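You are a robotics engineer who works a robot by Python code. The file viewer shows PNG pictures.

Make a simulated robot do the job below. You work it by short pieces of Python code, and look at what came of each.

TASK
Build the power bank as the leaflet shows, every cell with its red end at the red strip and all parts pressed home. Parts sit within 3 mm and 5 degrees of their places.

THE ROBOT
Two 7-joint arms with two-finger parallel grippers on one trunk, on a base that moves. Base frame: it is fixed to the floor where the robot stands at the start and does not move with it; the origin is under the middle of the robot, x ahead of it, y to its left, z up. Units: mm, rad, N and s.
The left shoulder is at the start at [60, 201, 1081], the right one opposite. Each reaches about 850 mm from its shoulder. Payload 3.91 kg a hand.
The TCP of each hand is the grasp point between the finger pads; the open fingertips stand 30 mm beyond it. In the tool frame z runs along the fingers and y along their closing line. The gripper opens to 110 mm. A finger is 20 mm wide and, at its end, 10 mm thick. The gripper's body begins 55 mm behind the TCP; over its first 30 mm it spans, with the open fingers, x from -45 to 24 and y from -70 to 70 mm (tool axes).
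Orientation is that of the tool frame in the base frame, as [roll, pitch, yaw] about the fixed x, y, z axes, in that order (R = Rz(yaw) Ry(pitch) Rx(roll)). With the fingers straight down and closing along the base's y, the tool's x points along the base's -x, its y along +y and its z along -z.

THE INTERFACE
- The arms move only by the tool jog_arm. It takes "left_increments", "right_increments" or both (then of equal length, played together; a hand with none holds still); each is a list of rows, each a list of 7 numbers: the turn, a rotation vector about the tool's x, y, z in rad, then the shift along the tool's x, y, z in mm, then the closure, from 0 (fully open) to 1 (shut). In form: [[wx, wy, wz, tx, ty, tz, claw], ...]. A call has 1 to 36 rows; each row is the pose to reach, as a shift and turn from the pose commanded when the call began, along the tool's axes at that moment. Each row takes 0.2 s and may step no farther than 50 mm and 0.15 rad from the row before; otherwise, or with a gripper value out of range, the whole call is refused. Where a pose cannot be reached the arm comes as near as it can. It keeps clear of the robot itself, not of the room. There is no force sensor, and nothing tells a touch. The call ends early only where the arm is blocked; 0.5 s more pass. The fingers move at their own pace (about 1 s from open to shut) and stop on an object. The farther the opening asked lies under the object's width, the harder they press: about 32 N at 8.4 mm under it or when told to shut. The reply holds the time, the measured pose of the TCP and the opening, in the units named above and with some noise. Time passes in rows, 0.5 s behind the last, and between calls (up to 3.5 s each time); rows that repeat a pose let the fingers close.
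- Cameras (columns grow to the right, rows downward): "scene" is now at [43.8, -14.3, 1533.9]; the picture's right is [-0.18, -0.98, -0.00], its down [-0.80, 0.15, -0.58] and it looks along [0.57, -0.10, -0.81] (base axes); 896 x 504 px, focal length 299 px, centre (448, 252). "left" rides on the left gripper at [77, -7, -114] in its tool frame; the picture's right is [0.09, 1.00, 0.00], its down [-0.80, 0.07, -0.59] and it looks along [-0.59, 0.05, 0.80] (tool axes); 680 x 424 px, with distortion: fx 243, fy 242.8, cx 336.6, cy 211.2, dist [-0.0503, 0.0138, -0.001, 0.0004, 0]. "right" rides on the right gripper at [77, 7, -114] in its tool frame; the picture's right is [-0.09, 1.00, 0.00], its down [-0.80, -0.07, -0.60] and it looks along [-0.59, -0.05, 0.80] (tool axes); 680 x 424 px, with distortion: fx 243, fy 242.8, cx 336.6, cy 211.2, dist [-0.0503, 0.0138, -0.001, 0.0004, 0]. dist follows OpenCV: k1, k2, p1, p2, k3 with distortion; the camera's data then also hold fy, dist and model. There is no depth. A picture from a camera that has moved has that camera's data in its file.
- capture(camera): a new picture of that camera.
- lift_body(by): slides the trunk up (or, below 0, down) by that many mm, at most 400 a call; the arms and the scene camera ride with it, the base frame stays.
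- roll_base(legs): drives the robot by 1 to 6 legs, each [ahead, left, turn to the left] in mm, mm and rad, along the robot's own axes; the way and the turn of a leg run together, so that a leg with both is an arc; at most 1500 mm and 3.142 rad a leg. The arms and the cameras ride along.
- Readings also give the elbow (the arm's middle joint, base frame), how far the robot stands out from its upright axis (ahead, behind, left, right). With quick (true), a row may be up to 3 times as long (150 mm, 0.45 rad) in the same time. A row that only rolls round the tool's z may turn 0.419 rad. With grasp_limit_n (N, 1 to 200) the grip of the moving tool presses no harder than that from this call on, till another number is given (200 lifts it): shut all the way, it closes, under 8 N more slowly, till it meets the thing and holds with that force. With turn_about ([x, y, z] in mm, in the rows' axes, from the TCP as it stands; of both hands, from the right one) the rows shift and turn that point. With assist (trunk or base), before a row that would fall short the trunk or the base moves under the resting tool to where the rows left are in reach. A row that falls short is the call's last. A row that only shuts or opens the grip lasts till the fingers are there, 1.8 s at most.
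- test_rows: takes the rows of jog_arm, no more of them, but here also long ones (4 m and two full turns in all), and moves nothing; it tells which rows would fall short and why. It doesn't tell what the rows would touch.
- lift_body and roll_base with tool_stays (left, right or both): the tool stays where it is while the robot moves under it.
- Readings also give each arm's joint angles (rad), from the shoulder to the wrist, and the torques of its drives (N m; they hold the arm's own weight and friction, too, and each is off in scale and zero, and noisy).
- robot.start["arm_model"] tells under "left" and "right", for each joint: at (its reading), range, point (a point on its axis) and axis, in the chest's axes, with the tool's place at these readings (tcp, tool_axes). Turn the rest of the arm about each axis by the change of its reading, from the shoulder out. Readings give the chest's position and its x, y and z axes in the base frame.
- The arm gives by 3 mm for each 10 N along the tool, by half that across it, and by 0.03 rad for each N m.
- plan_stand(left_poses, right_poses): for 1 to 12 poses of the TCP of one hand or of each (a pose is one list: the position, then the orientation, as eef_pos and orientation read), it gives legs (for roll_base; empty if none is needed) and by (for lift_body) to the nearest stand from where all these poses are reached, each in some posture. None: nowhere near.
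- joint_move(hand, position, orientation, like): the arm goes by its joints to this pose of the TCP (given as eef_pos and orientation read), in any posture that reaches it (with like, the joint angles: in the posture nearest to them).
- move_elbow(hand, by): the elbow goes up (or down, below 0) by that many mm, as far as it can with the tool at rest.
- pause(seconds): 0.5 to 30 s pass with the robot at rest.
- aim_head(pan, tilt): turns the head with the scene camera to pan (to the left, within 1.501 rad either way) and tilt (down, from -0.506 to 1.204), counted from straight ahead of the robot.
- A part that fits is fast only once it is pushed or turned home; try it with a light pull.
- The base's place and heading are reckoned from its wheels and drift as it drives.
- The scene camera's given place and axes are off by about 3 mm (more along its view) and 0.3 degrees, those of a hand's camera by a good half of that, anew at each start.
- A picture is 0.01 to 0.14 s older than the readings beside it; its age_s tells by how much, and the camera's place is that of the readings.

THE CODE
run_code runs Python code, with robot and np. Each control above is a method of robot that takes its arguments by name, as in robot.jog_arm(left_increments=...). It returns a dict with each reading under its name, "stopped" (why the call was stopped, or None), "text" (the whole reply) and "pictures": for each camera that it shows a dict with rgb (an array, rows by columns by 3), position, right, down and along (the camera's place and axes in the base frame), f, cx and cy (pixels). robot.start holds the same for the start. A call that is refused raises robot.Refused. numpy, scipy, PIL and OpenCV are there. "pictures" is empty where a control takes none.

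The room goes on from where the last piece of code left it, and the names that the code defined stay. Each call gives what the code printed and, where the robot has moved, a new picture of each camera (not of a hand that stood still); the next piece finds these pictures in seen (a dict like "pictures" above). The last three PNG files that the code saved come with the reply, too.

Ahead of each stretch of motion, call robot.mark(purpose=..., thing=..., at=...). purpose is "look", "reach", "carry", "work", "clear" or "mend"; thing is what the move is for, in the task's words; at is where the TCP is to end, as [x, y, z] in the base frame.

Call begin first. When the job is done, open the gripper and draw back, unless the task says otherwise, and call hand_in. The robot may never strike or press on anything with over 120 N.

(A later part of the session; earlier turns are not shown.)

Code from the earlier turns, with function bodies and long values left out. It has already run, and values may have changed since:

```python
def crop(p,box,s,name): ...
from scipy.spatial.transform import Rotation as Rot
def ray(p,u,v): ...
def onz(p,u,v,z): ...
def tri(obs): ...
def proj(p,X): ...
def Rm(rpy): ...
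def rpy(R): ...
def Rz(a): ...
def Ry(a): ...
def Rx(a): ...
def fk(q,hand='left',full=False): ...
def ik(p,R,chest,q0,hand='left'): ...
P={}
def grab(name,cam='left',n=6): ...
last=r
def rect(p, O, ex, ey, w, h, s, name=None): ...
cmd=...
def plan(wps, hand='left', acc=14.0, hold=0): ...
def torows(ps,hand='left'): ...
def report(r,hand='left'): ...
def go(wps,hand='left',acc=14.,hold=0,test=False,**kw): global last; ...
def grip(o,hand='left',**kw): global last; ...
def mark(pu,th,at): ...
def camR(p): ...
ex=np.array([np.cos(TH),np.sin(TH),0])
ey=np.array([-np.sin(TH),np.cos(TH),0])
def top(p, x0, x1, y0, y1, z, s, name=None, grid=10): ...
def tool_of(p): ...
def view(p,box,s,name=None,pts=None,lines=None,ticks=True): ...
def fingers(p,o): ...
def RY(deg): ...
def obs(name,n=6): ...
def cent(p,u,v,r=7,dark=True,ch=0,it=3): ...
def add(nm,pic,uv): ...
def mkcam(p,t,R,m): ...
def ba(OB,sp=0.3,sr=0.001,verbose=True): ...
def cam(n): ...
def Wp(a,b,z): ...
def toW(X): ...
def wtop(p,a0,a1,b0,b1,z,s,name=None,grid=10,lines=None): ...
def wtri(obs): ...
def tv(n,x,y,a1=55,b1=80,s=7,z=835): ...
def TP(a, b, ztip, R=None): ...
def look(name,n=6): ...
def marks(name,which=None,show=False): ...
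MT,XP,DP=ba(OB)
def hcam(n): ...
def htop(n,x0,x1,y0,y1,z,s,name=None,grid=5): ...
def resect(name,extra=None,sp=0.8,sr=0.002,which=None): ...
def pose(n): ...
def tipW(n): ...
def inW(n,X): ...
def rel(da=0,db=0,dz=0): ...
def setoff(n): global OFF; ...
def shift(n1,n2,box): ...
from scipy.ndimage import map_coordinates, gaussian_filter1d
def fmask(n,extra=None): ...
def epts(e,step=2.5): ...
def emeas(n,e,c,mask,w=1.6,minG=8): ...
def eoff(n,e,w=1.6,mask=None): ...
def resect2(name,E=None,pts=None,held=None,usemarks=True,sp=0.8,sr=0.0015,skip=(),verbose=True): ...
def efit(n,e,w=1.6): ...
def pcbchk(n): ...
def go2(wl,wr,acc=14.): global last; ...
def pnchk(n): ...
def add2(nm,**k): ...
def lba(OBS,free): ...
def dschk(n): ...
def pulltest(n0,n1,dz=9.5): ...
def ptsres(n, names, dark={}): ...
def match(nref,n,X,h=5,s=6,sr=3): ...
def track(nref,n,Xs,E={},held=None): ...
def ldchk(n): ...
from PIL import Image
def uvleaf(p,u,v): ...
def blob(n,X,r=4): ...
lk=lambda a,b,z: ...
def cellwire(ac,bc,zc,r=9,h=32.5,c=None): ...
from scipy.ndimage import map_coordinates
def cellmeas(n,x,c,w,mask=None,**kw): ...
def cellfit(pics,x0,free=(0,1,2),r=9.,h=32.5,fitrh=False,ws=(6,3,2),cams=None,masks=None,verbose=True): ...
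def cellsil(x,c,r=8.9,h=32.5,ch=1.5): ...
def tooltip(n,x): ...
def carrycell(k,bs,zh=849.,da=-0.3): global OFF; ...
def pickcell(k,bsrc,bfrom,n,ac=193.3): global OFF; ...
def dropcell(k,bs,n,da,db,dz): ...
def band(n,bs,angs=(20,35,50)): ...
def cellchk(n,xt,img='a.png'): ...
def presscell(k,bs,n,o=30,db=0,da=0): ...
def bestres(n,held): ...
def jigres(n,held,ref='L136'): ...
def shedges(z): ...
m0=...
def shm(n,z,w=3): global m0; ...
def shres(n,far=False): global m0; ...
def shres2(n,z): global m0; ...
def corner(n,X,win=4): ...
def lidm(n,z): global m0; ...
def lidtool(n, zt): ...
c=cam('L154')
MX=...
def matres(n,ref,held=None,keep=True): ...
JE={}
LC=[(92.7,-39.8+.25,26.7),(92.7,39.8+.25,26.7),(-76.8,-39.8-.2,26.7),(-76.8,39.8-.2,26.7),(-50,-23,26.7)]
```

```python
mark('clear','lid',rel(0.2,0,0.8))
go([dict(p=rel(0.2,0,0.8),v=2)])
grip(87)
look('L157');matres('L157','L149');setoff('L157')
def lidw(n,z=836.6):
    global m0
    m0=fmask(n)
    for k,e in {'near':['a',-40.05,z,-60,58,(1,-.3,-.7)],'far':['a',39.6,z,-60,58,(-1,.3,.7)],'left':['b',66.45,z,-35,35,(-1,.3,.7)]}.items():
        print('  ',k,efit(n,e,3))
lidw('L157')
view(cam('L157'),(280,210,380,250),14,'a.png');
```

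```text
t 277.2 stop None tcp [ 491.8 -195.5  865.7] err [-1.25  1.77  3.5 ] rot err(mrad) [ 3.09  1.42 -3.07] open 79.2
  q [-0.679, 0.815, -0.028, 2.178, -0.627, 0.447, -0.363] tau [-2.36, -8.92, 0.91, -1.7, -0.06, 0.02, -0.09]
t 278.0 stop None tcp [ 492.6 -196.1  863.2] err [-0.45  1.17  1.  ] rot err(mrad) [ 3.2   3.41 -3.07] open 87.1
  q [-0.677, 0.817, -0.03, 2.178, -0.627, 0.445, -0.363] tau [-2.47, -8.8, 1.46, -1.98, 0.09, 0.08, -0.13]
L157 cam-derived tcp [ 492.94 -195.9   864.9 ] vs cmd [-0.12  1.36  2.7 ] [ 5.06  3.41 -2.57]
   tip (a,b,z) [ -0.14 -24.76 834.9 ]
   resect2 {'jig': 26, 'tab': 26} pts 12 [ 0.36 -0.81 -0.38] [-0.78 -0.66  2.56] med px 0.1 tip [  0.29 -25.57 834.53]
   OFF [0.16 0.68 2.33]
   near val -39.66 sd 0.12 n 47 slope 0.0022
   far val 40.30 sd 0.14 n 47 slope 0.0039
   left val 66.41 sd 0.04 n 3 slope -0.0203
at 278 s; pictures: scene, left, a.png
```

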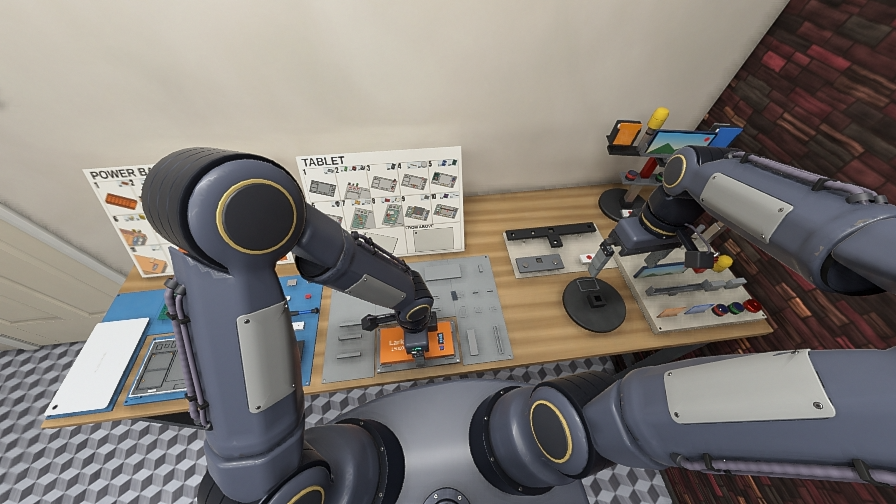

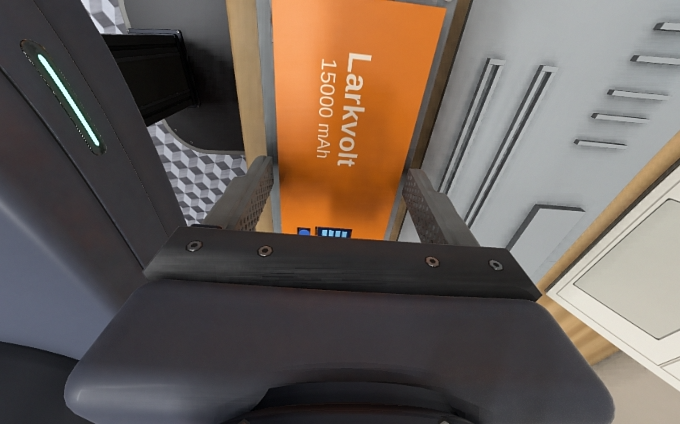

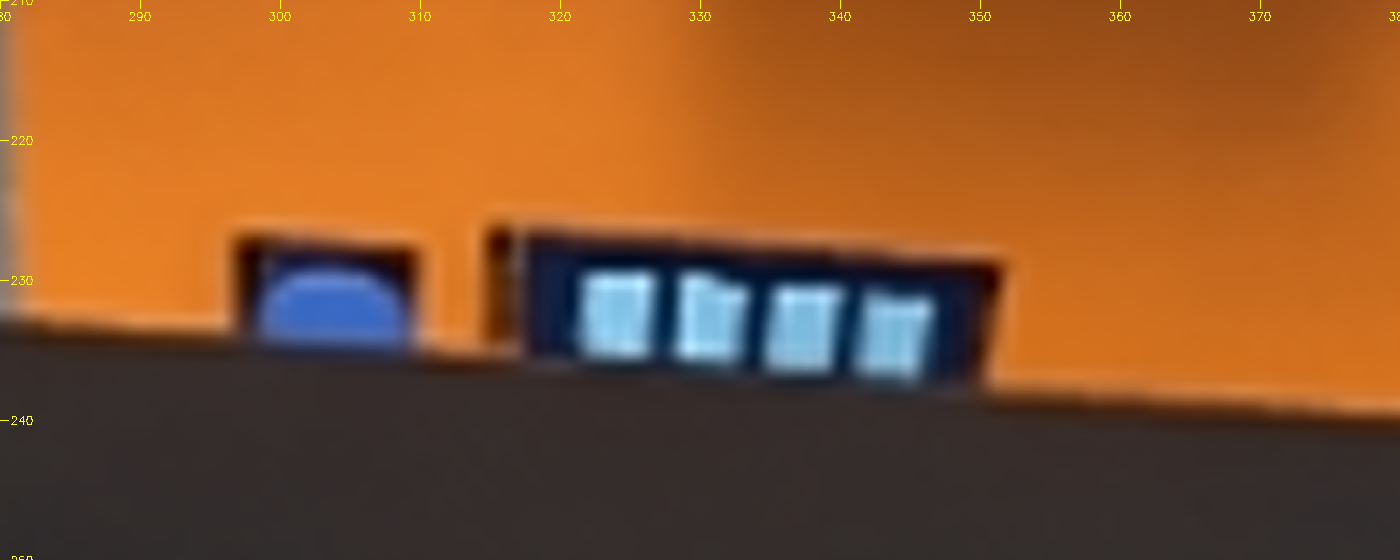

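```python
OFF=np.array([-0.4,0.5,2.2])
mark('work','lid',TP(-0.23,-18.3,836.6))
go([dict(p=TP(-0.1,-25.8,841),v=5,b=2),dict(p=TP(-0.23,-18.3,841),o=46,v=3)],hold=2)
print(last['left_opening'])
assert last['left_opening']<60
zc=toW(cmd['left'][0])[2]-30
go([dict(p=rel(0,0,826.0-zc),v=4)],hold=1)
look('L158');matres('L158','L149');setoff('L158');lidw('L158')
view(cam('L158'),(240,0,460,250),4,'a.png');
```

```text
t 279.9 stop None tcp [ 491.9 -188.7  870.6] err [-1.63  1.1   1.8 ] rot err(mrad) [ 1.21  3.53 -3.07] open 57.1
  q [-0.66, 0.784, -0.021, 2.194, -0.623, 0.459, -0.382] tau [-3.13, -8.72, 1.02, -1.55, -0.05, 0.13, -0.06]
57.1
t 281.7 stop None tcp [ 491.5 -189.5  867.3] err [-2.03  0.3  11.3 ] rot err(mrad) [ 0.85 -2.65 -3.07] open 48.1
  q [-0.665, 0.799, -0.033, 2.192, -0.635, 0.442, -0.372] tau [-1.82, -2.51, 0.62, 0.85, 0.15, -0.65, -0.01]
L158 cam-derived tcp [ 492.94 -190.61  865.92] vs cmd [-0.59 -0.81  9.92] [ 2.34  0.26 -3.31]
   tip (a,b,z) [ -0.35 -19.55 835.92]
   resect2 {'jig': 26, 'tab': 26} pts 12 [0.87 0.29 0.83] [ 0.22 -0.66  1.8 ] med px 0.1 tip [  0.51 -19.2  836.75]
   OFF [ 0.29 -0.45 10.75]
   near val -39.21 sd 0.09 n 29 slope 0.0019
   far val 40.65 sd 0.05 n 27 slope 0.0023
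   left val 66.22 sd 0.08 n 28 slope -0.0028
at 282 s; pictures: scene, left, a.png
```

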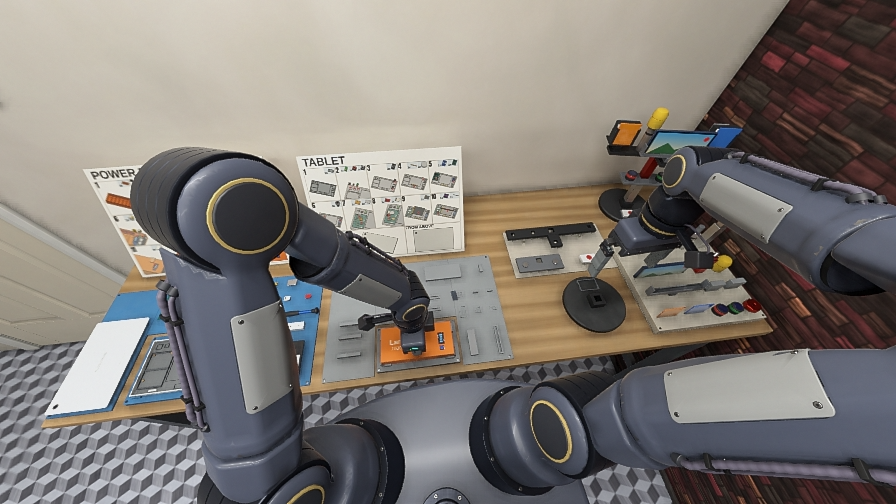

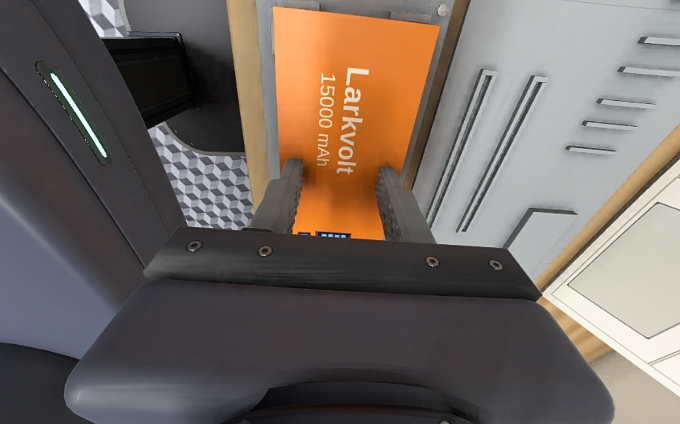

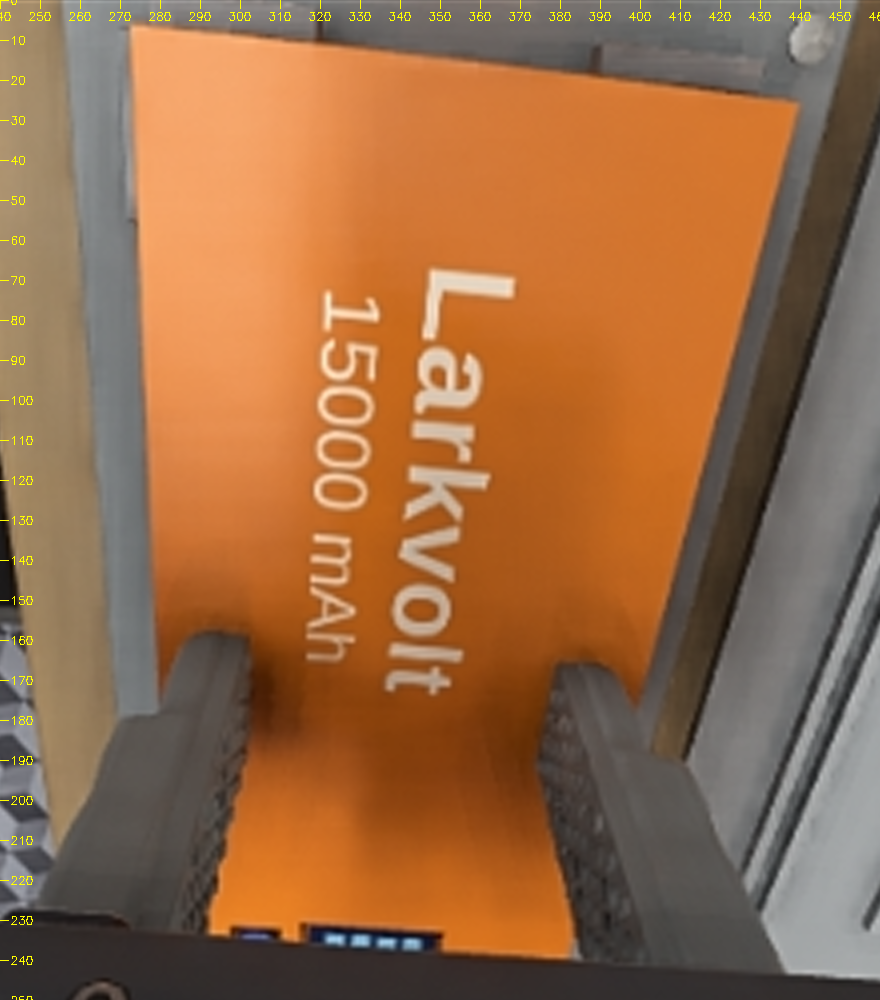

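```python
OFF=np.array([-0.5,0.4,2.2])
mark('work','lid',TP(0.6,-18.8,835.4))
go([dict(p=TP(0.4,-18.8,839.0),v=6)])
grip(86)
go([dict(p=TP(0.6,-18.8,835.5),v=2)])
look('L159');matres('L159','L149');setoff('L159');lidw('L159')
```

```text
t 282.8 stop None tcp [ 494.  -188.4  867.8] err [-0.23  1.84  1.  ] rot err(mrad) [ 3.33  5.4  -6.06] open 46.1
  q [-0.656, 0.796, -0.026, 2.187, -0.628, 0.454, -0.382] tau [-2.93, -8.67, 1.27, -1.52, -0.02, -0.03, -0.05]
t 283.8 stop None tcp [ 494.6 -187.8  867.9] err [0.37 2.44 1.1 ] rot err(mrad) [ 3.33  5.4  -6.06] open 86.3
  q [-0.654, 0.794, -0.023, 2.187, -0.627, 0.459, -0.386] tau [-2.99, -8.84, 1.07, -1.45, -0.01, -0.03, -0.06]
t 284.4 stop None tcp [ 494.5 -189.2  864.9] err [0.07 1.05 1.6 ] rot err(mrad) [ 3.33  5.4  -6.06] open 86.3
  q [-0.656, 0.805, -0.03, 2.187, -0.632, 0.447, -0.38] tau [-2.8, -9.08, 1.0, -1.22, -0.09, -0.08, -0.03]
L159 cam-derived tcp [ 493.86 -189.51  865.83] vs cmd [-0.57  0.74  2.53] [ 5.87  6.38 -3.11]
   tip (a,b,z) [  0.31 -18.3  835.84]
   resect2 {'jig': 26, 'tab': 26} pts 12 [ 1.21 -0.41 -0.56] [-0.46 -0.55  1.39] med px 0.1 tip [  1.55 -18.65 835.27]
   OFF [0.46 0.49 1.97]
   near val -39.25 sd 0.10 n 36 slope 0.0017
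   far val 40.70 sd 0.14 n 47 slope 0.0037
   left val 66.28 sd 0.08 n 28 slope -0.0033
at 284 s; pictures: scene, left
```

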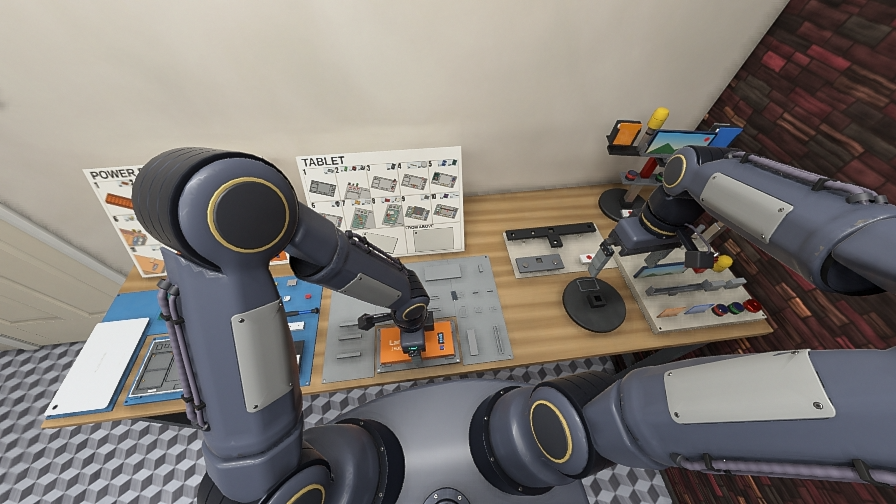

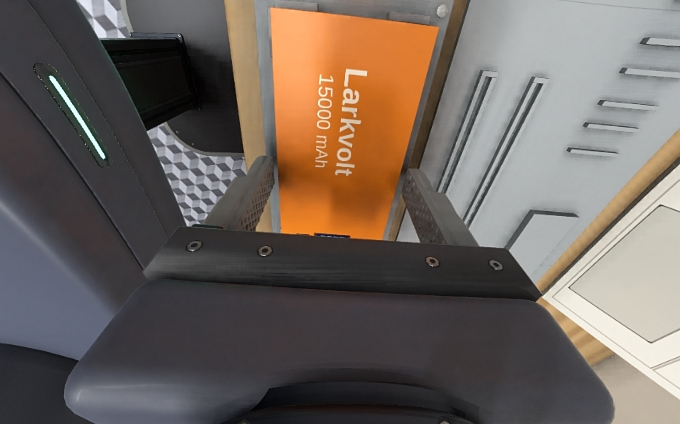

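```python
grip(73,grasp_limit_n=16)
look('L160');matres('L160','L149');setoff('L160');lidw('L160')
grab('S160','scene') if False else None
P['S160']=robot.capture(camera='scene')['pictures']['scene']
go([dict(p=rel(0,0,4.2),v=2)],hold=1)
look('L161');matres('L161','L149');setoff('L161');lidw('L161',tipW('L161')[2]+836.6-tipW('L160')[2])
P['S161']=robot.capture(camera='scene')['pictures']['scene']
Image.fromarray(np.vstack([view(cam(n),(285,222,365,245),16) for n in('L160','L161')])).save('a.png')
Image.fromarray(np.vstack([view(P[n],(370,312,470,372),9) for n in('S160','S161')])).save('b.png')
```

```text
t 285.4 stop None tcp [ 493.3 -188.9  864.3] err [-1.13  1.35  1.  ] rot err(mrad) [ 5.08  1.3  -3.07] open 79.6
  q [-0.665, 0.806, -0.035, 2.19, -0.635, 0.442, -0.372] tau [-3.06, -9.57, 1.25, -2.95, -0.15, -0.48, -0.07]
L160 cam-derived tcp [ 493.25 -188.84  864.43] vs cmd [-1.18  1.41  1.13] [ 4.78  2.58 -4.94]
   tip (a,b,z) [ -0.22 -17.69 834.43]
   resect2 {'jig': 26, 'tab': 26} pts 12 [ 0.77 -0.43  0.44] [-0.03 -0.83  2.59] med px 0.1 tip [  0.6  -18.08 834.87]
   OFF [-0.46  1.12  1.57]
   near val -39.26 sd 0.19 n 34 slope 0.0048
   far val 40.71 sd 0.18 n 36 slope 0.0046
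   left val 66.60 sd 0.11 n 28 slope -0.0049
t 286.3 stop None tcp [ 492.6 -189.1  868.1] err [-1.83  1.15  0.6 ] rot err(mrad) [10.08  1.01 -2.07] open 79.6
  q [-0.668, 0.796, -0.03, 2.187, -0.63, 0.461, -0.374] tau [-4.19, -10.77, 2.41, -2.41, 0.13, -0.71, -0.02]
L161 cam-derived tcp [ 494.29 -190.61  868.41] vs cmd [-0.14 -0.36  0.91] [10.24  1.49 -2.15]
   tip (a,b,z) [  0.94 -19.23 838.41]
   resect2 {'jig': 26, 'tab': 26} pts 12 [-0.25  0.62  0.03] [0.53 0.04 1.28] med px 0.1 tip [  0.66 -18.61 838.45]
   OFF [-0.43  0.58  0.95]
   near val -39.31 sd 0.07 n 33 slope 0.0003
   far val 40.83 sd 0.29 n 34 slope 0.0077
   left val 66.11 sd 0.09 n 28 slope -0.0037
at 286 s; pictures: scene, left, a.png, b.png
```

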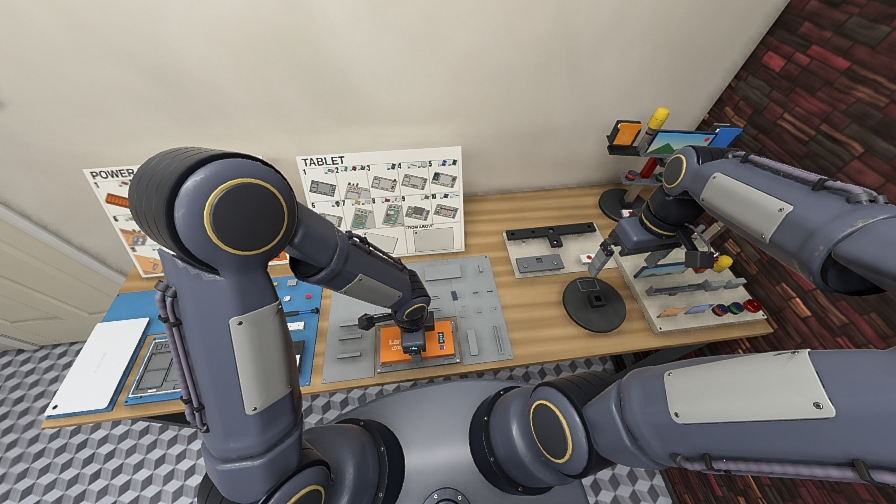

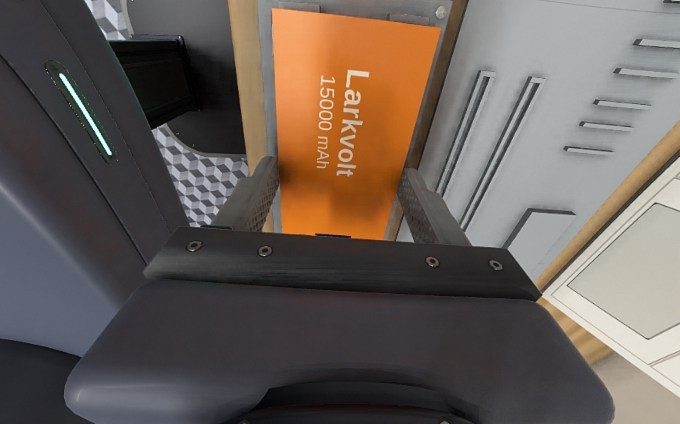

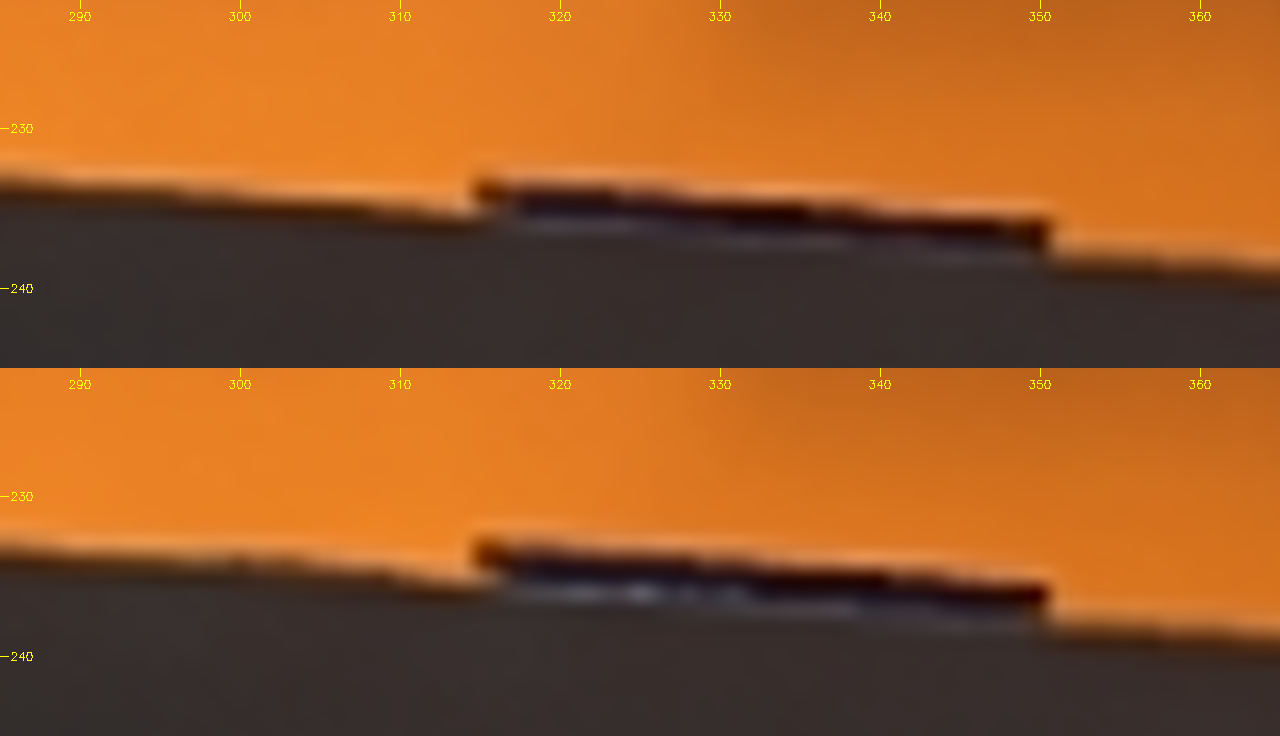

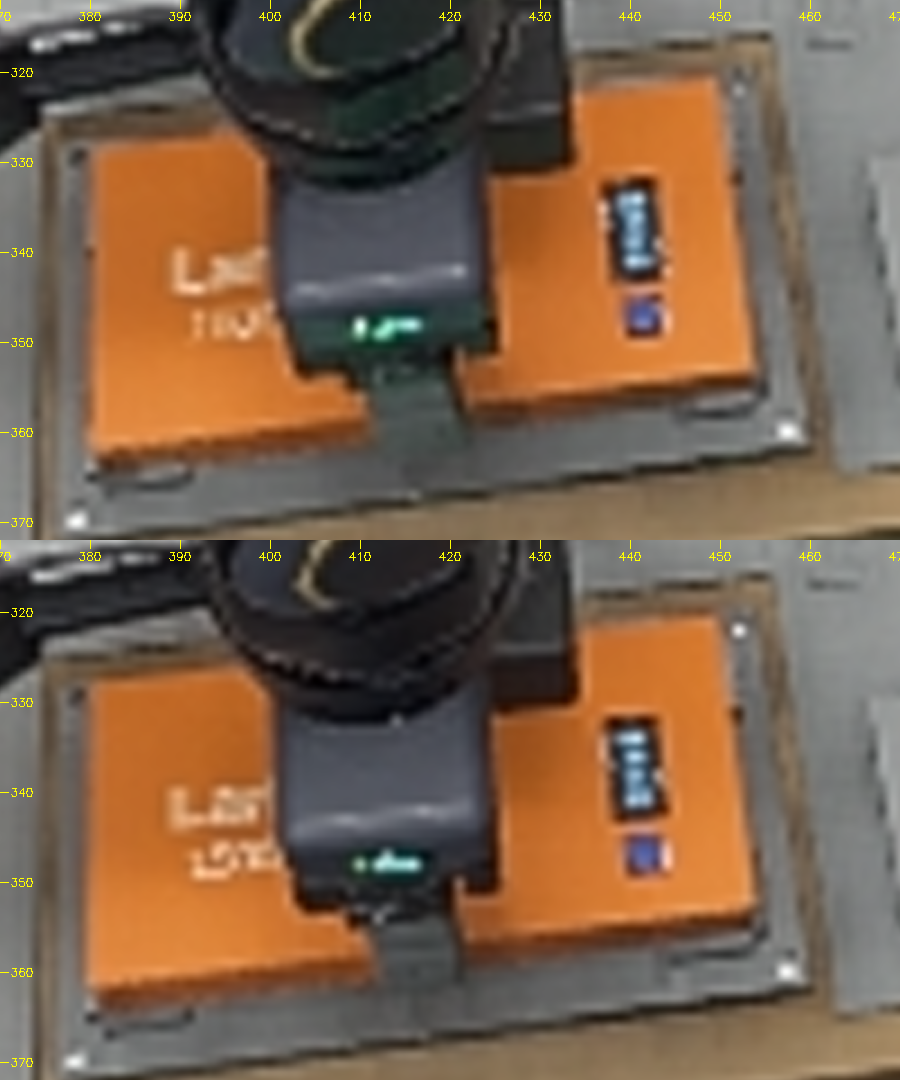

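```python
def lidpose(n,zt=28.3):
    im=P[n]['rgb'].astype(float);F=im[...,0]-im[...,2];hc=hcam(n);res={}
    def scan(p,d,w=2.5):
        t=np.arange(-w,w+.01,.02);U=proj(hc,p+t[:,None]*d)
        if U[:,1].min()<1: return None
        f=gaussian_filter1d(map_coordinates(F,[U[:,1],U[:,0]],order=1),14,order=1);j=np.argmin(f)
        return t[j] if 3<j<len(t)-4 else None
    xs=list(range(-45,-25,2))+list(range(14,82,2));W=[]
    for x in xs:
        t=[scan(np.array([x,s*40.,zt]),np.array([0,s,0.])) for s in(-1,1)]
        if None not in t: W.append((x,80+t[0]+t[1]))
    W=np.array(W);z=(zt+114)*79.8/W[:,1]-114;pf=np.polyfit(W[:,0],z,1)
    print(n,'lid top at tool z %.2f slope %.4f sd %.2f'%(pf[1],pf[0],np.std(z-np.polyval(pf,W[:,0]))))
for n in('L153','L156','L157','L158','L159','L160','L161'): lidpose(n)
print(shift('L160','L161',(310,60,375,180)))
```

```text
L153 lid top at tool z 26.82 slope 0.0045 sd 0.18
L156 lid top at tool z 26.86 slope 0.0035 sd 0.17
L157 lid top at tool z 27.63 slope 0.0037 sd 0.15
L158 lid top at tool z 30.08 slope 0.0006 sd 2.54
L159 lid top at tool z 28.45 slope 0.0023 sd 0.12
L160 lid top at tool z 27.95 slope 0.0047 sd 0.16
L161 lid top at tool z 28.04 slope -0.0026 sd 0.16
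(array([0.02, 0.08], dtype=float32), 0.998054924477489)
at 286 s; pictures: none, as the robot has not moved
```

```python
go([dict(p=rel(0,0,-3.7),v=2)],hold=0)
mark('clear','lid',cmd['left'][0])
grip(87)
look('L162');matres('L162','L149');setoff('L162');lidw('L162');lidpose('L162')
Image.fromarray(np.vstack([view(cam(n),(290,222,360,242),20) for n in('L156','L157','L158')])).save('a.png')
X=Wp(123.5,-126,805.5);L=[]
for k in P:
    if k[0]!='L': continue
    c=cam(k);u,v=proj(c,X)[0];d=np.linalg.norm(c['position']-X)
    if 30<u<650 and 15<v<414 and (X-c['position'])@c['along']>0:
        m=fmask(k,None)
        if not m[int(v),int(u)]: L.append((round(d),k,int(u),int(v),toW(c['position']).round(),k in DP))
L.sort(key=lambda x:x[0])
for l in L[:26]: print(l)
```

```text
t 287.0 stop None tcp [ 493.3 -188.4  864.7] err [-1.13  1.85  0.9 ] rot err(mrad) [ 6.2   3.24 -3.06] open 79.3
  q [-0.663, 0.806, -0.033, 2.187, -0.634, 0.447, -0.374] tau [-3.56, -10.5, 1.22, -3.24, -0.26, -0.77, -0.02]
t 288.0 stop None tcp [ 494.7 -190.6  864.6] err [ 0.27 -0.35  0.8 ] rot err(mrad) [ 0.33  5.58 -3.07] open 87.2
  q [-0.654, 0.805, -0.026, 2.187, -0.632, 0.443, -0.38] tau [-2.94, -8.95, 1.15, -1.17, 0.02, 0.03, -0.1]
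L162 cam-derived tcp [ 494.73 -191.23  865.45] vs cmd [ 0.3  -0.98  1.65] [ 0.47  5.61 -3.31]
   tip (a,b,z) [  1.31 -20.13 835.45]
   resect2 {'jig': 26, 'tab': 26} pts 12 [-0.    0.06 -0.23] [0.07 0.02 1.68] med px 0.1 tip [  1.3  -20.07 835.22]
   OFF [ 0.13 -0.91  1.42]
   near val -39.27 sd 0.12 n 37 slope 0.0025
   far val 40.65 sd 0.15 n 47 slope 0.0040
   left val 66.34 sd 0.09 n 26 slope -0.0042
L162 lid top at tool z 28.40 slope -0.0021 sd 0.16
(153, 'L102', 343, 84, array([ 118., -103.,  956.]), True)
(153, 'L103', 345, 83, array([ 117., -104.,  957.]), True)
(153, 'L104', 348, 85, array([ 115., -103.,  956.]), True)
(153, 'L105', 348, 84, array([ 115., -103.,  957.]), True)
(153, 'L106', 346, 86, array([ 116., -102.,  956.]), True)
(153, 'L107', 347, 84, array([ 116., -104.,  956.]), True)
(153, 'L108', 346, 84, array([ 117., -103.,  957.]), True)
(158, 'L66', 240, 28, array([ 172., -128.,  956.]), True)
(158, 'L101', 347, 84, array([ 116., -103.,  962.]), True)
(159, 'L65', 242, 28, array([ 172., -129.,  956.]), True)
(168, 'L55', 447, 89, array([ 104., -192.,  959.]), True)
(169, 'L64', 251, 32, array([ 172., -127.,  967.]), True)
(181, 'L54', 438, 87, array([ 103., -192.,  973.]), True)
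(229, 'L79', 448, 211, array([ 18., -11., 973.]), True)
(230, 'L68', 446, 202, array([ 20., -17., 980.]), True)
(230, 'L71', 448, 202, array([ 18., -17., 979.]), True)
(230, 'L72', 448, 202, array([ 18., -17., 979.]), True)
(230, 'L75', 446, 201, array([ 19., -17., 980.]), True)
(230, 'L76', 447, 201, array([ 18., -17., 979.]), True)
(231, 'L69', 447, 201, array([ 19., -17., 980.]), True)
(231, 'L70', 448, 201, array([ 18., -17., 980.]), True)
(231, 'L73', 447, 202, array([ 18., -16., 979.]), True)
(231, 'L74', 447, 202, array([ 18., -16., 979.]), True)
(231, 'L77', 448, 201, array([ 17., -18., 979.]), True)
(232, 'L24', 484, 131, array([  1., -75., 996.]), True)
(232, 'L67', 446, 200, array([ 19., -17., 981.]), True)
at 288 s; pictures: scene, left, a.png
```

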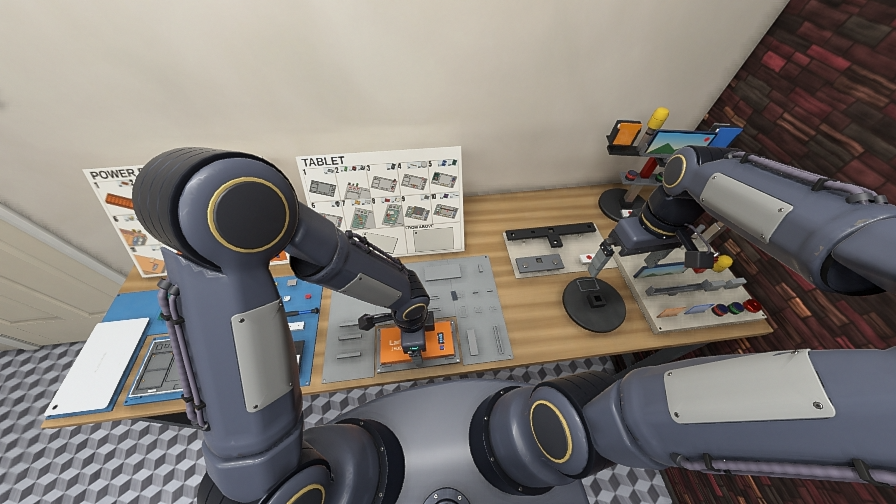

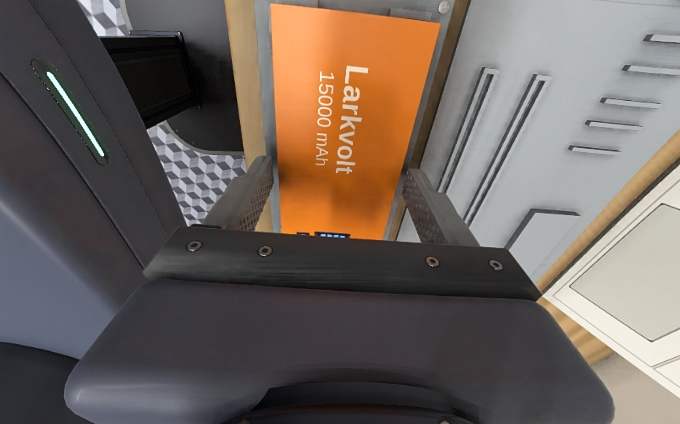

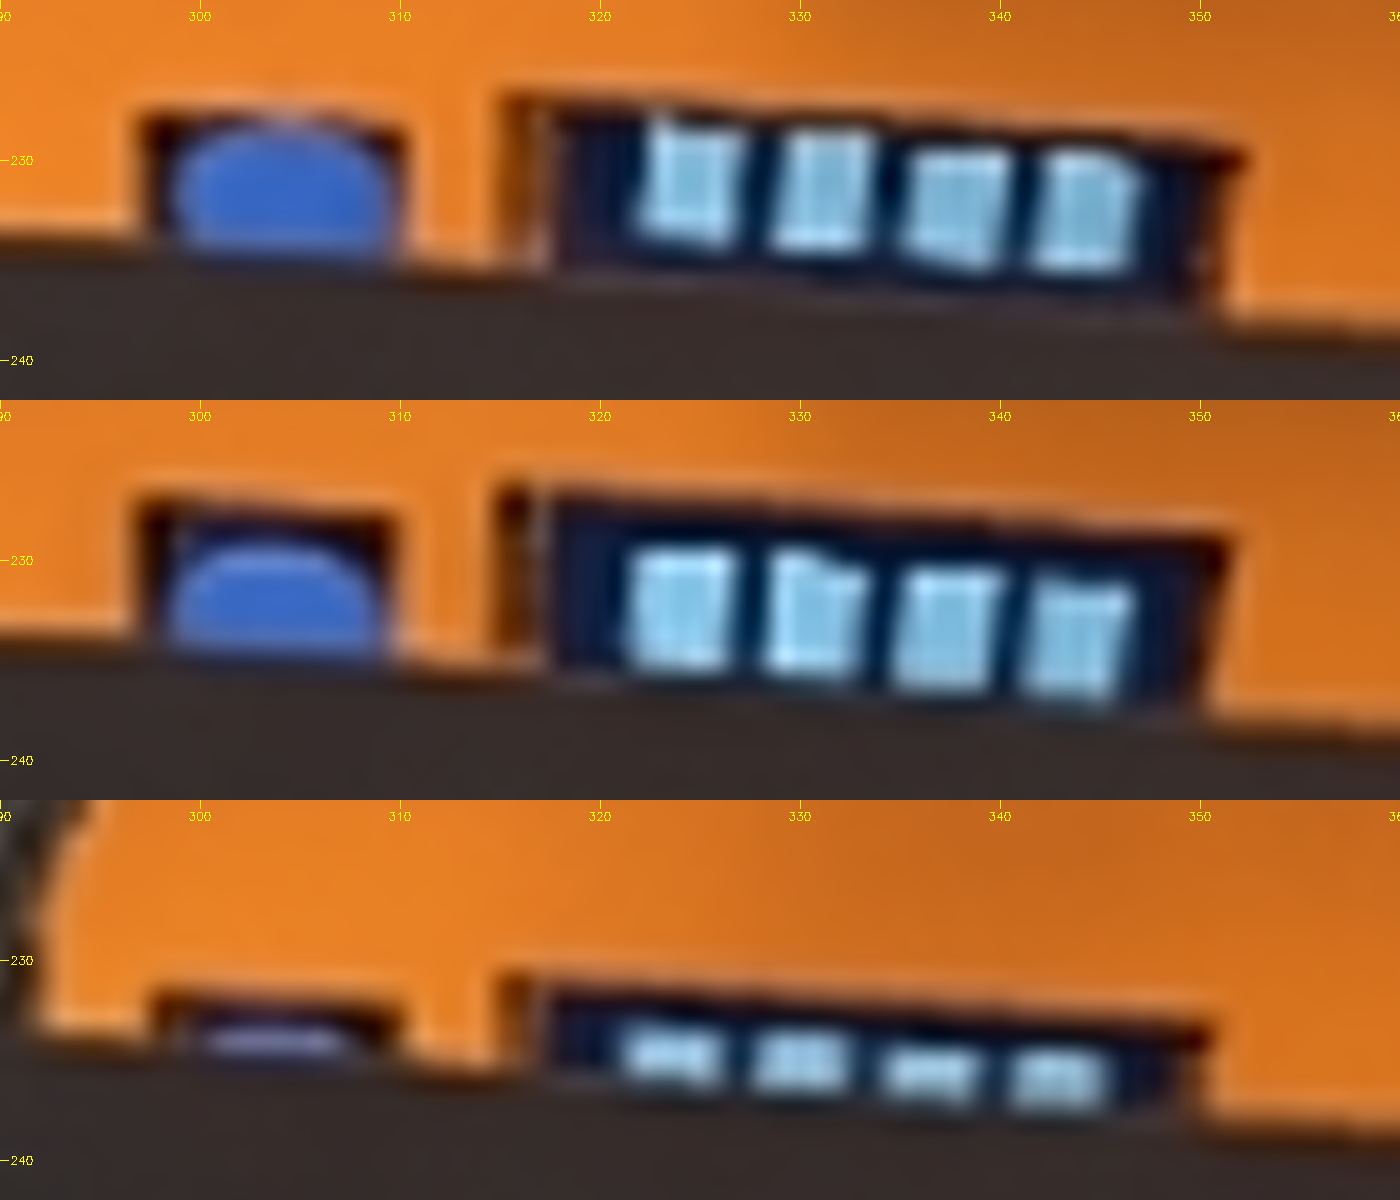

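```python
ims=[]
for n in ['L102','L101','L65','L55']:
    u,v=proj(cam(n),Wp(123.5,-130,805.5))[0]
    ims.append(view(cam(n),(u-42,max(v-35,0),u+42,max(v-35,0)+70),9))
Image.fromarray(np.vstack([np.hstack(ims[:2]),np.hstack(ims[2:])])).save('a.png')
Image.fromarray(np.hstack([wtop(n,102,146,-160,-110,805.7,15,grid=5) for n in('L102','L55')])).save('b.png')
```

```text
at 288 s; pictures: a.png, b.png
```

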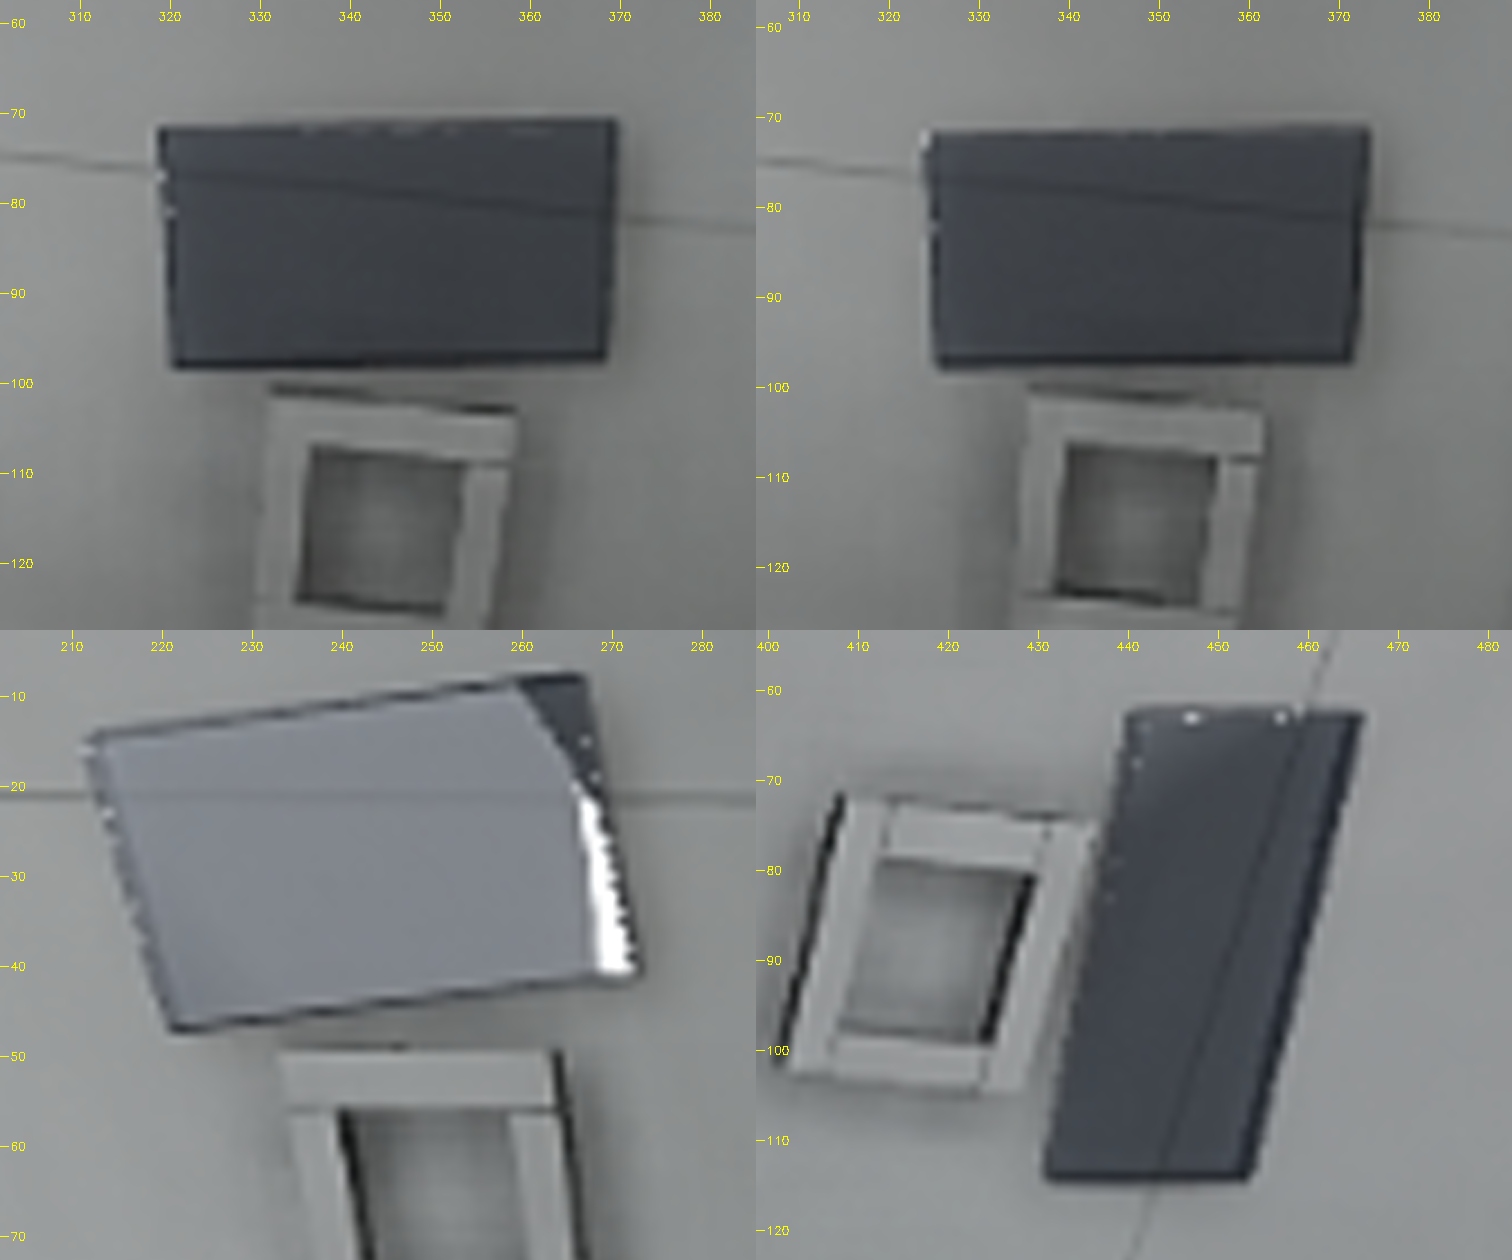

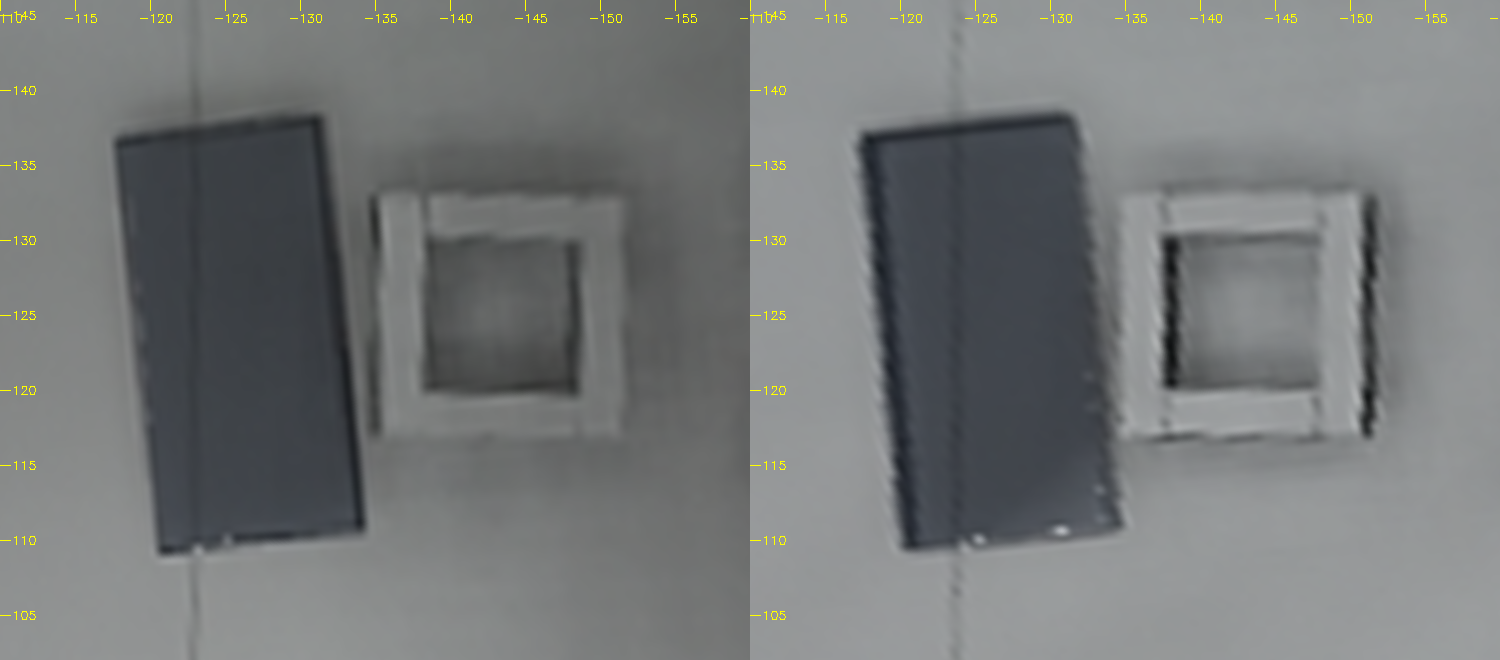

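```python
RW=RY(-84)@Rot.from_rotvec([0,np.radians(-3.5),0]).as_matrix()
print('tool x',toW(Wp(0,0,0)+RW[:,0])-toW(Wp(0,0,0)),'tool y',RW[:,1]@ex,RW[:,1]@ey)
OFF=np.array([-1.3,0.2,1.5])
p0=cmd['left'][0].copy()
mark('reach','window',TP(123.6,-125.95,804.5,RW))
wps=[dict(p=p0+[0,0,19],v=12,b=9),dict(p=TP(60,-72,853),o=60,b=30),dict(p=TP(119,-122,834,RW),R=RW,o=38,b=10),dict(p=TP(123.6,-125.95,809.5,RW),v=10)]
go(wps,test=True)
go(wps,hold=0)
look('L163')
c=cam('L102')
WX=[onz(c,*uv,z) for uv,z in [((333,103),807),((357,105),807),((331,127),807),((355,129),807),((231,92),807),((287,96),807),((233,122),807),((286,126),807),((254,160),807),((276,180),807),((196,42),812.8),((177,112),812),((58,98),812)]]
track('L102','L163',WX);setoff('L163')
WN=[Wp(136.8,-117.6,805.7),Wp(138.3,-131.4,805.7),Wp(110.6,-134.3,805.7),Wp(109.1,-120.5,805.7)]
view(cam('L163'),(290,135,400,215),10,'a.png',lines=[WN+WN[:1]]);
```

```text
tool x [-0.1   0.99 -0.06] tool y 0.9945218953682732 0.10452846326765317
11 rows: every row is in reach
t 290.9 stop None tcp [ 610.3 -300.6  840.2] err [-1.27  1.87  2.26] rot err(mrad) [ 5.96  2.86 -1.33] open 38.4
  q [-0.593, 1.105, 0.052, 1.606, -0.478, 0.661, -0.489] tau [-4.17, -13.23, 1.9, -2.66, -0.01, -0.14, -0.02]
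L163 cam-derived tcp [ 609.93 -301.2   840.86] vs cmd [-1.64  1.28  2.92] [6.5  0.77 0.24]
   tip (a,b,z) [ 123.16 -124.7   810.91]
   resect2 {} pts 2 [ 0.54 -1.37 -1.06] [-0.04 -0.44  1.29] med px 0.49 tip [ 123.8  -126.04  809.85]
   OFF [-1.1   0.1   1.85]
at 291 s; pictures: scene, left, a.png
```

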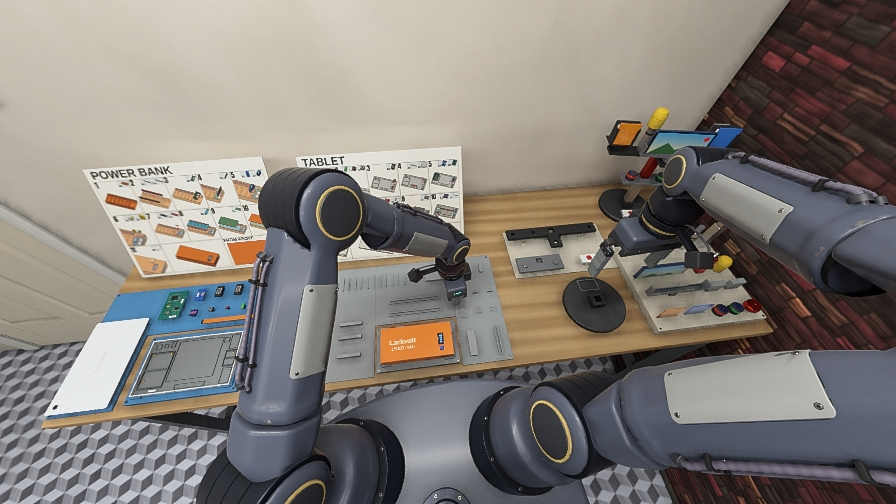

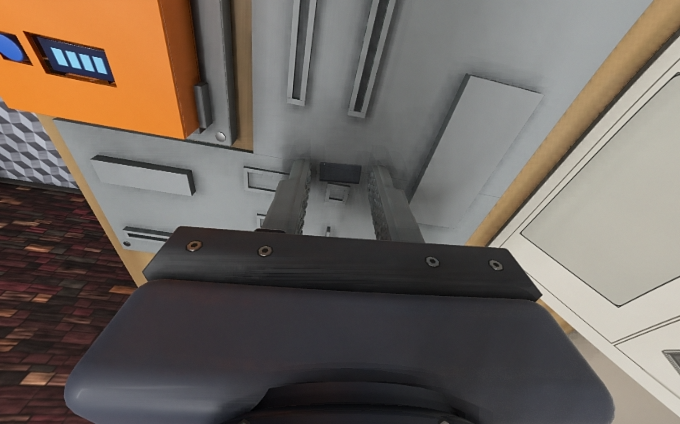

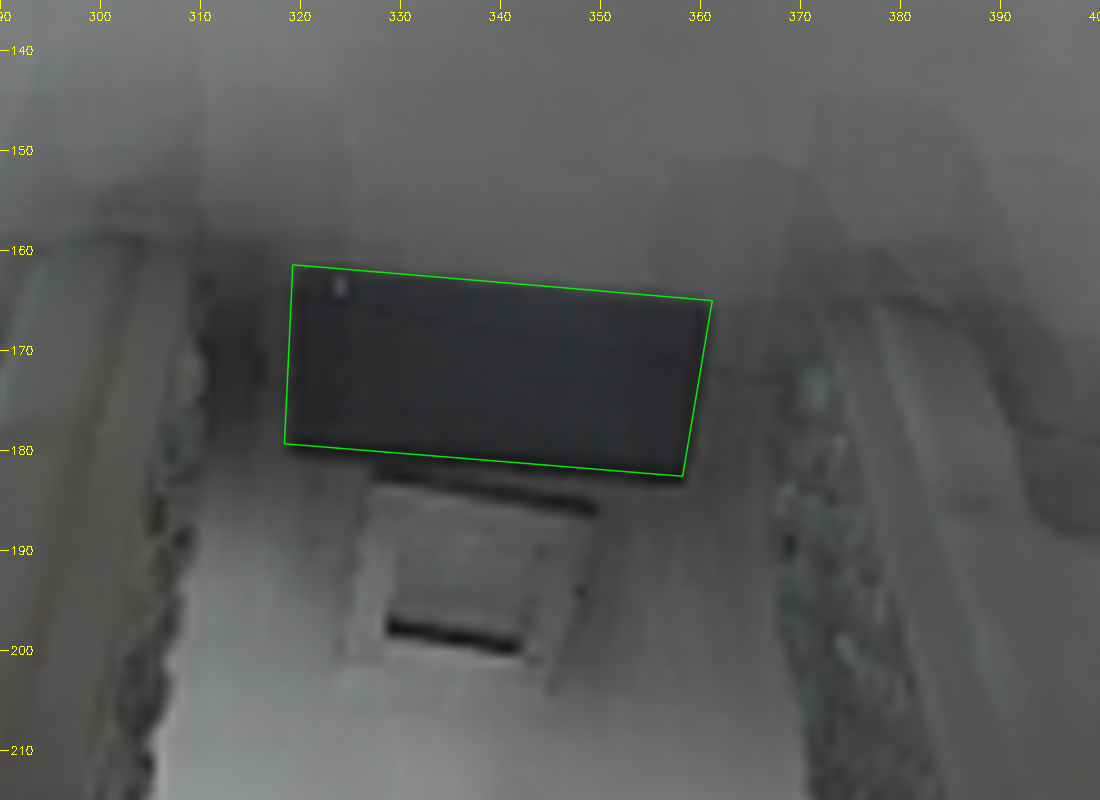

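```python
go([dict(p=rel(0,-0.2,-5.9),v=3)],hold=0)
look('L164')
c=cam('L163')
WX=[onz(c,*uv,z) for uv,z in [((297,101),806.3),((357,113),806.3),((222,136),812.8),((468,77),811),((540,94),811),((191,171),812),((192,193),812),((93,160),812),((247,168),806.8),((245,187),806.8),((338,198),806.8)]]
track('L163','L164',WX);setoff('L164')
view(cam('L164'),(290,135,400,215),10,'a.png',lines=[WN+WN[:1]]);
```

```text
t 291.8 stop None tcp [ 608.7 -301.1  833.4] err [-2.86  1.57  1.36] rot err(mrad) [ 2.06  0.68 -2.21] open 38.5
  q [-0.592, 1.117, 0.049, 1.604, -0.482, 0.646, -0.485] tau [-4.25, -12.9, 1.58, -1.77, 0.01, 0.08, -0.04]
L164 cam-derived tcp [ 610.79 -301.08  835.14] vs cmd [-0.77  1.59  3.1 ] [ 3.13  0.87 -1.26]
   tip (a,b,z) [ 124.02 -124.64  805.19]
   resect2 {} pts 11 [-0.08 -1.94 -0.79] [ 0.08 -0.76  2.19] med px 0.06 tip [ 124.08 -126.57  804.4 ]
   OFF [-0.85 -0.25  2.3 ]
at 292 s; pictures: scene, left, a.png
```

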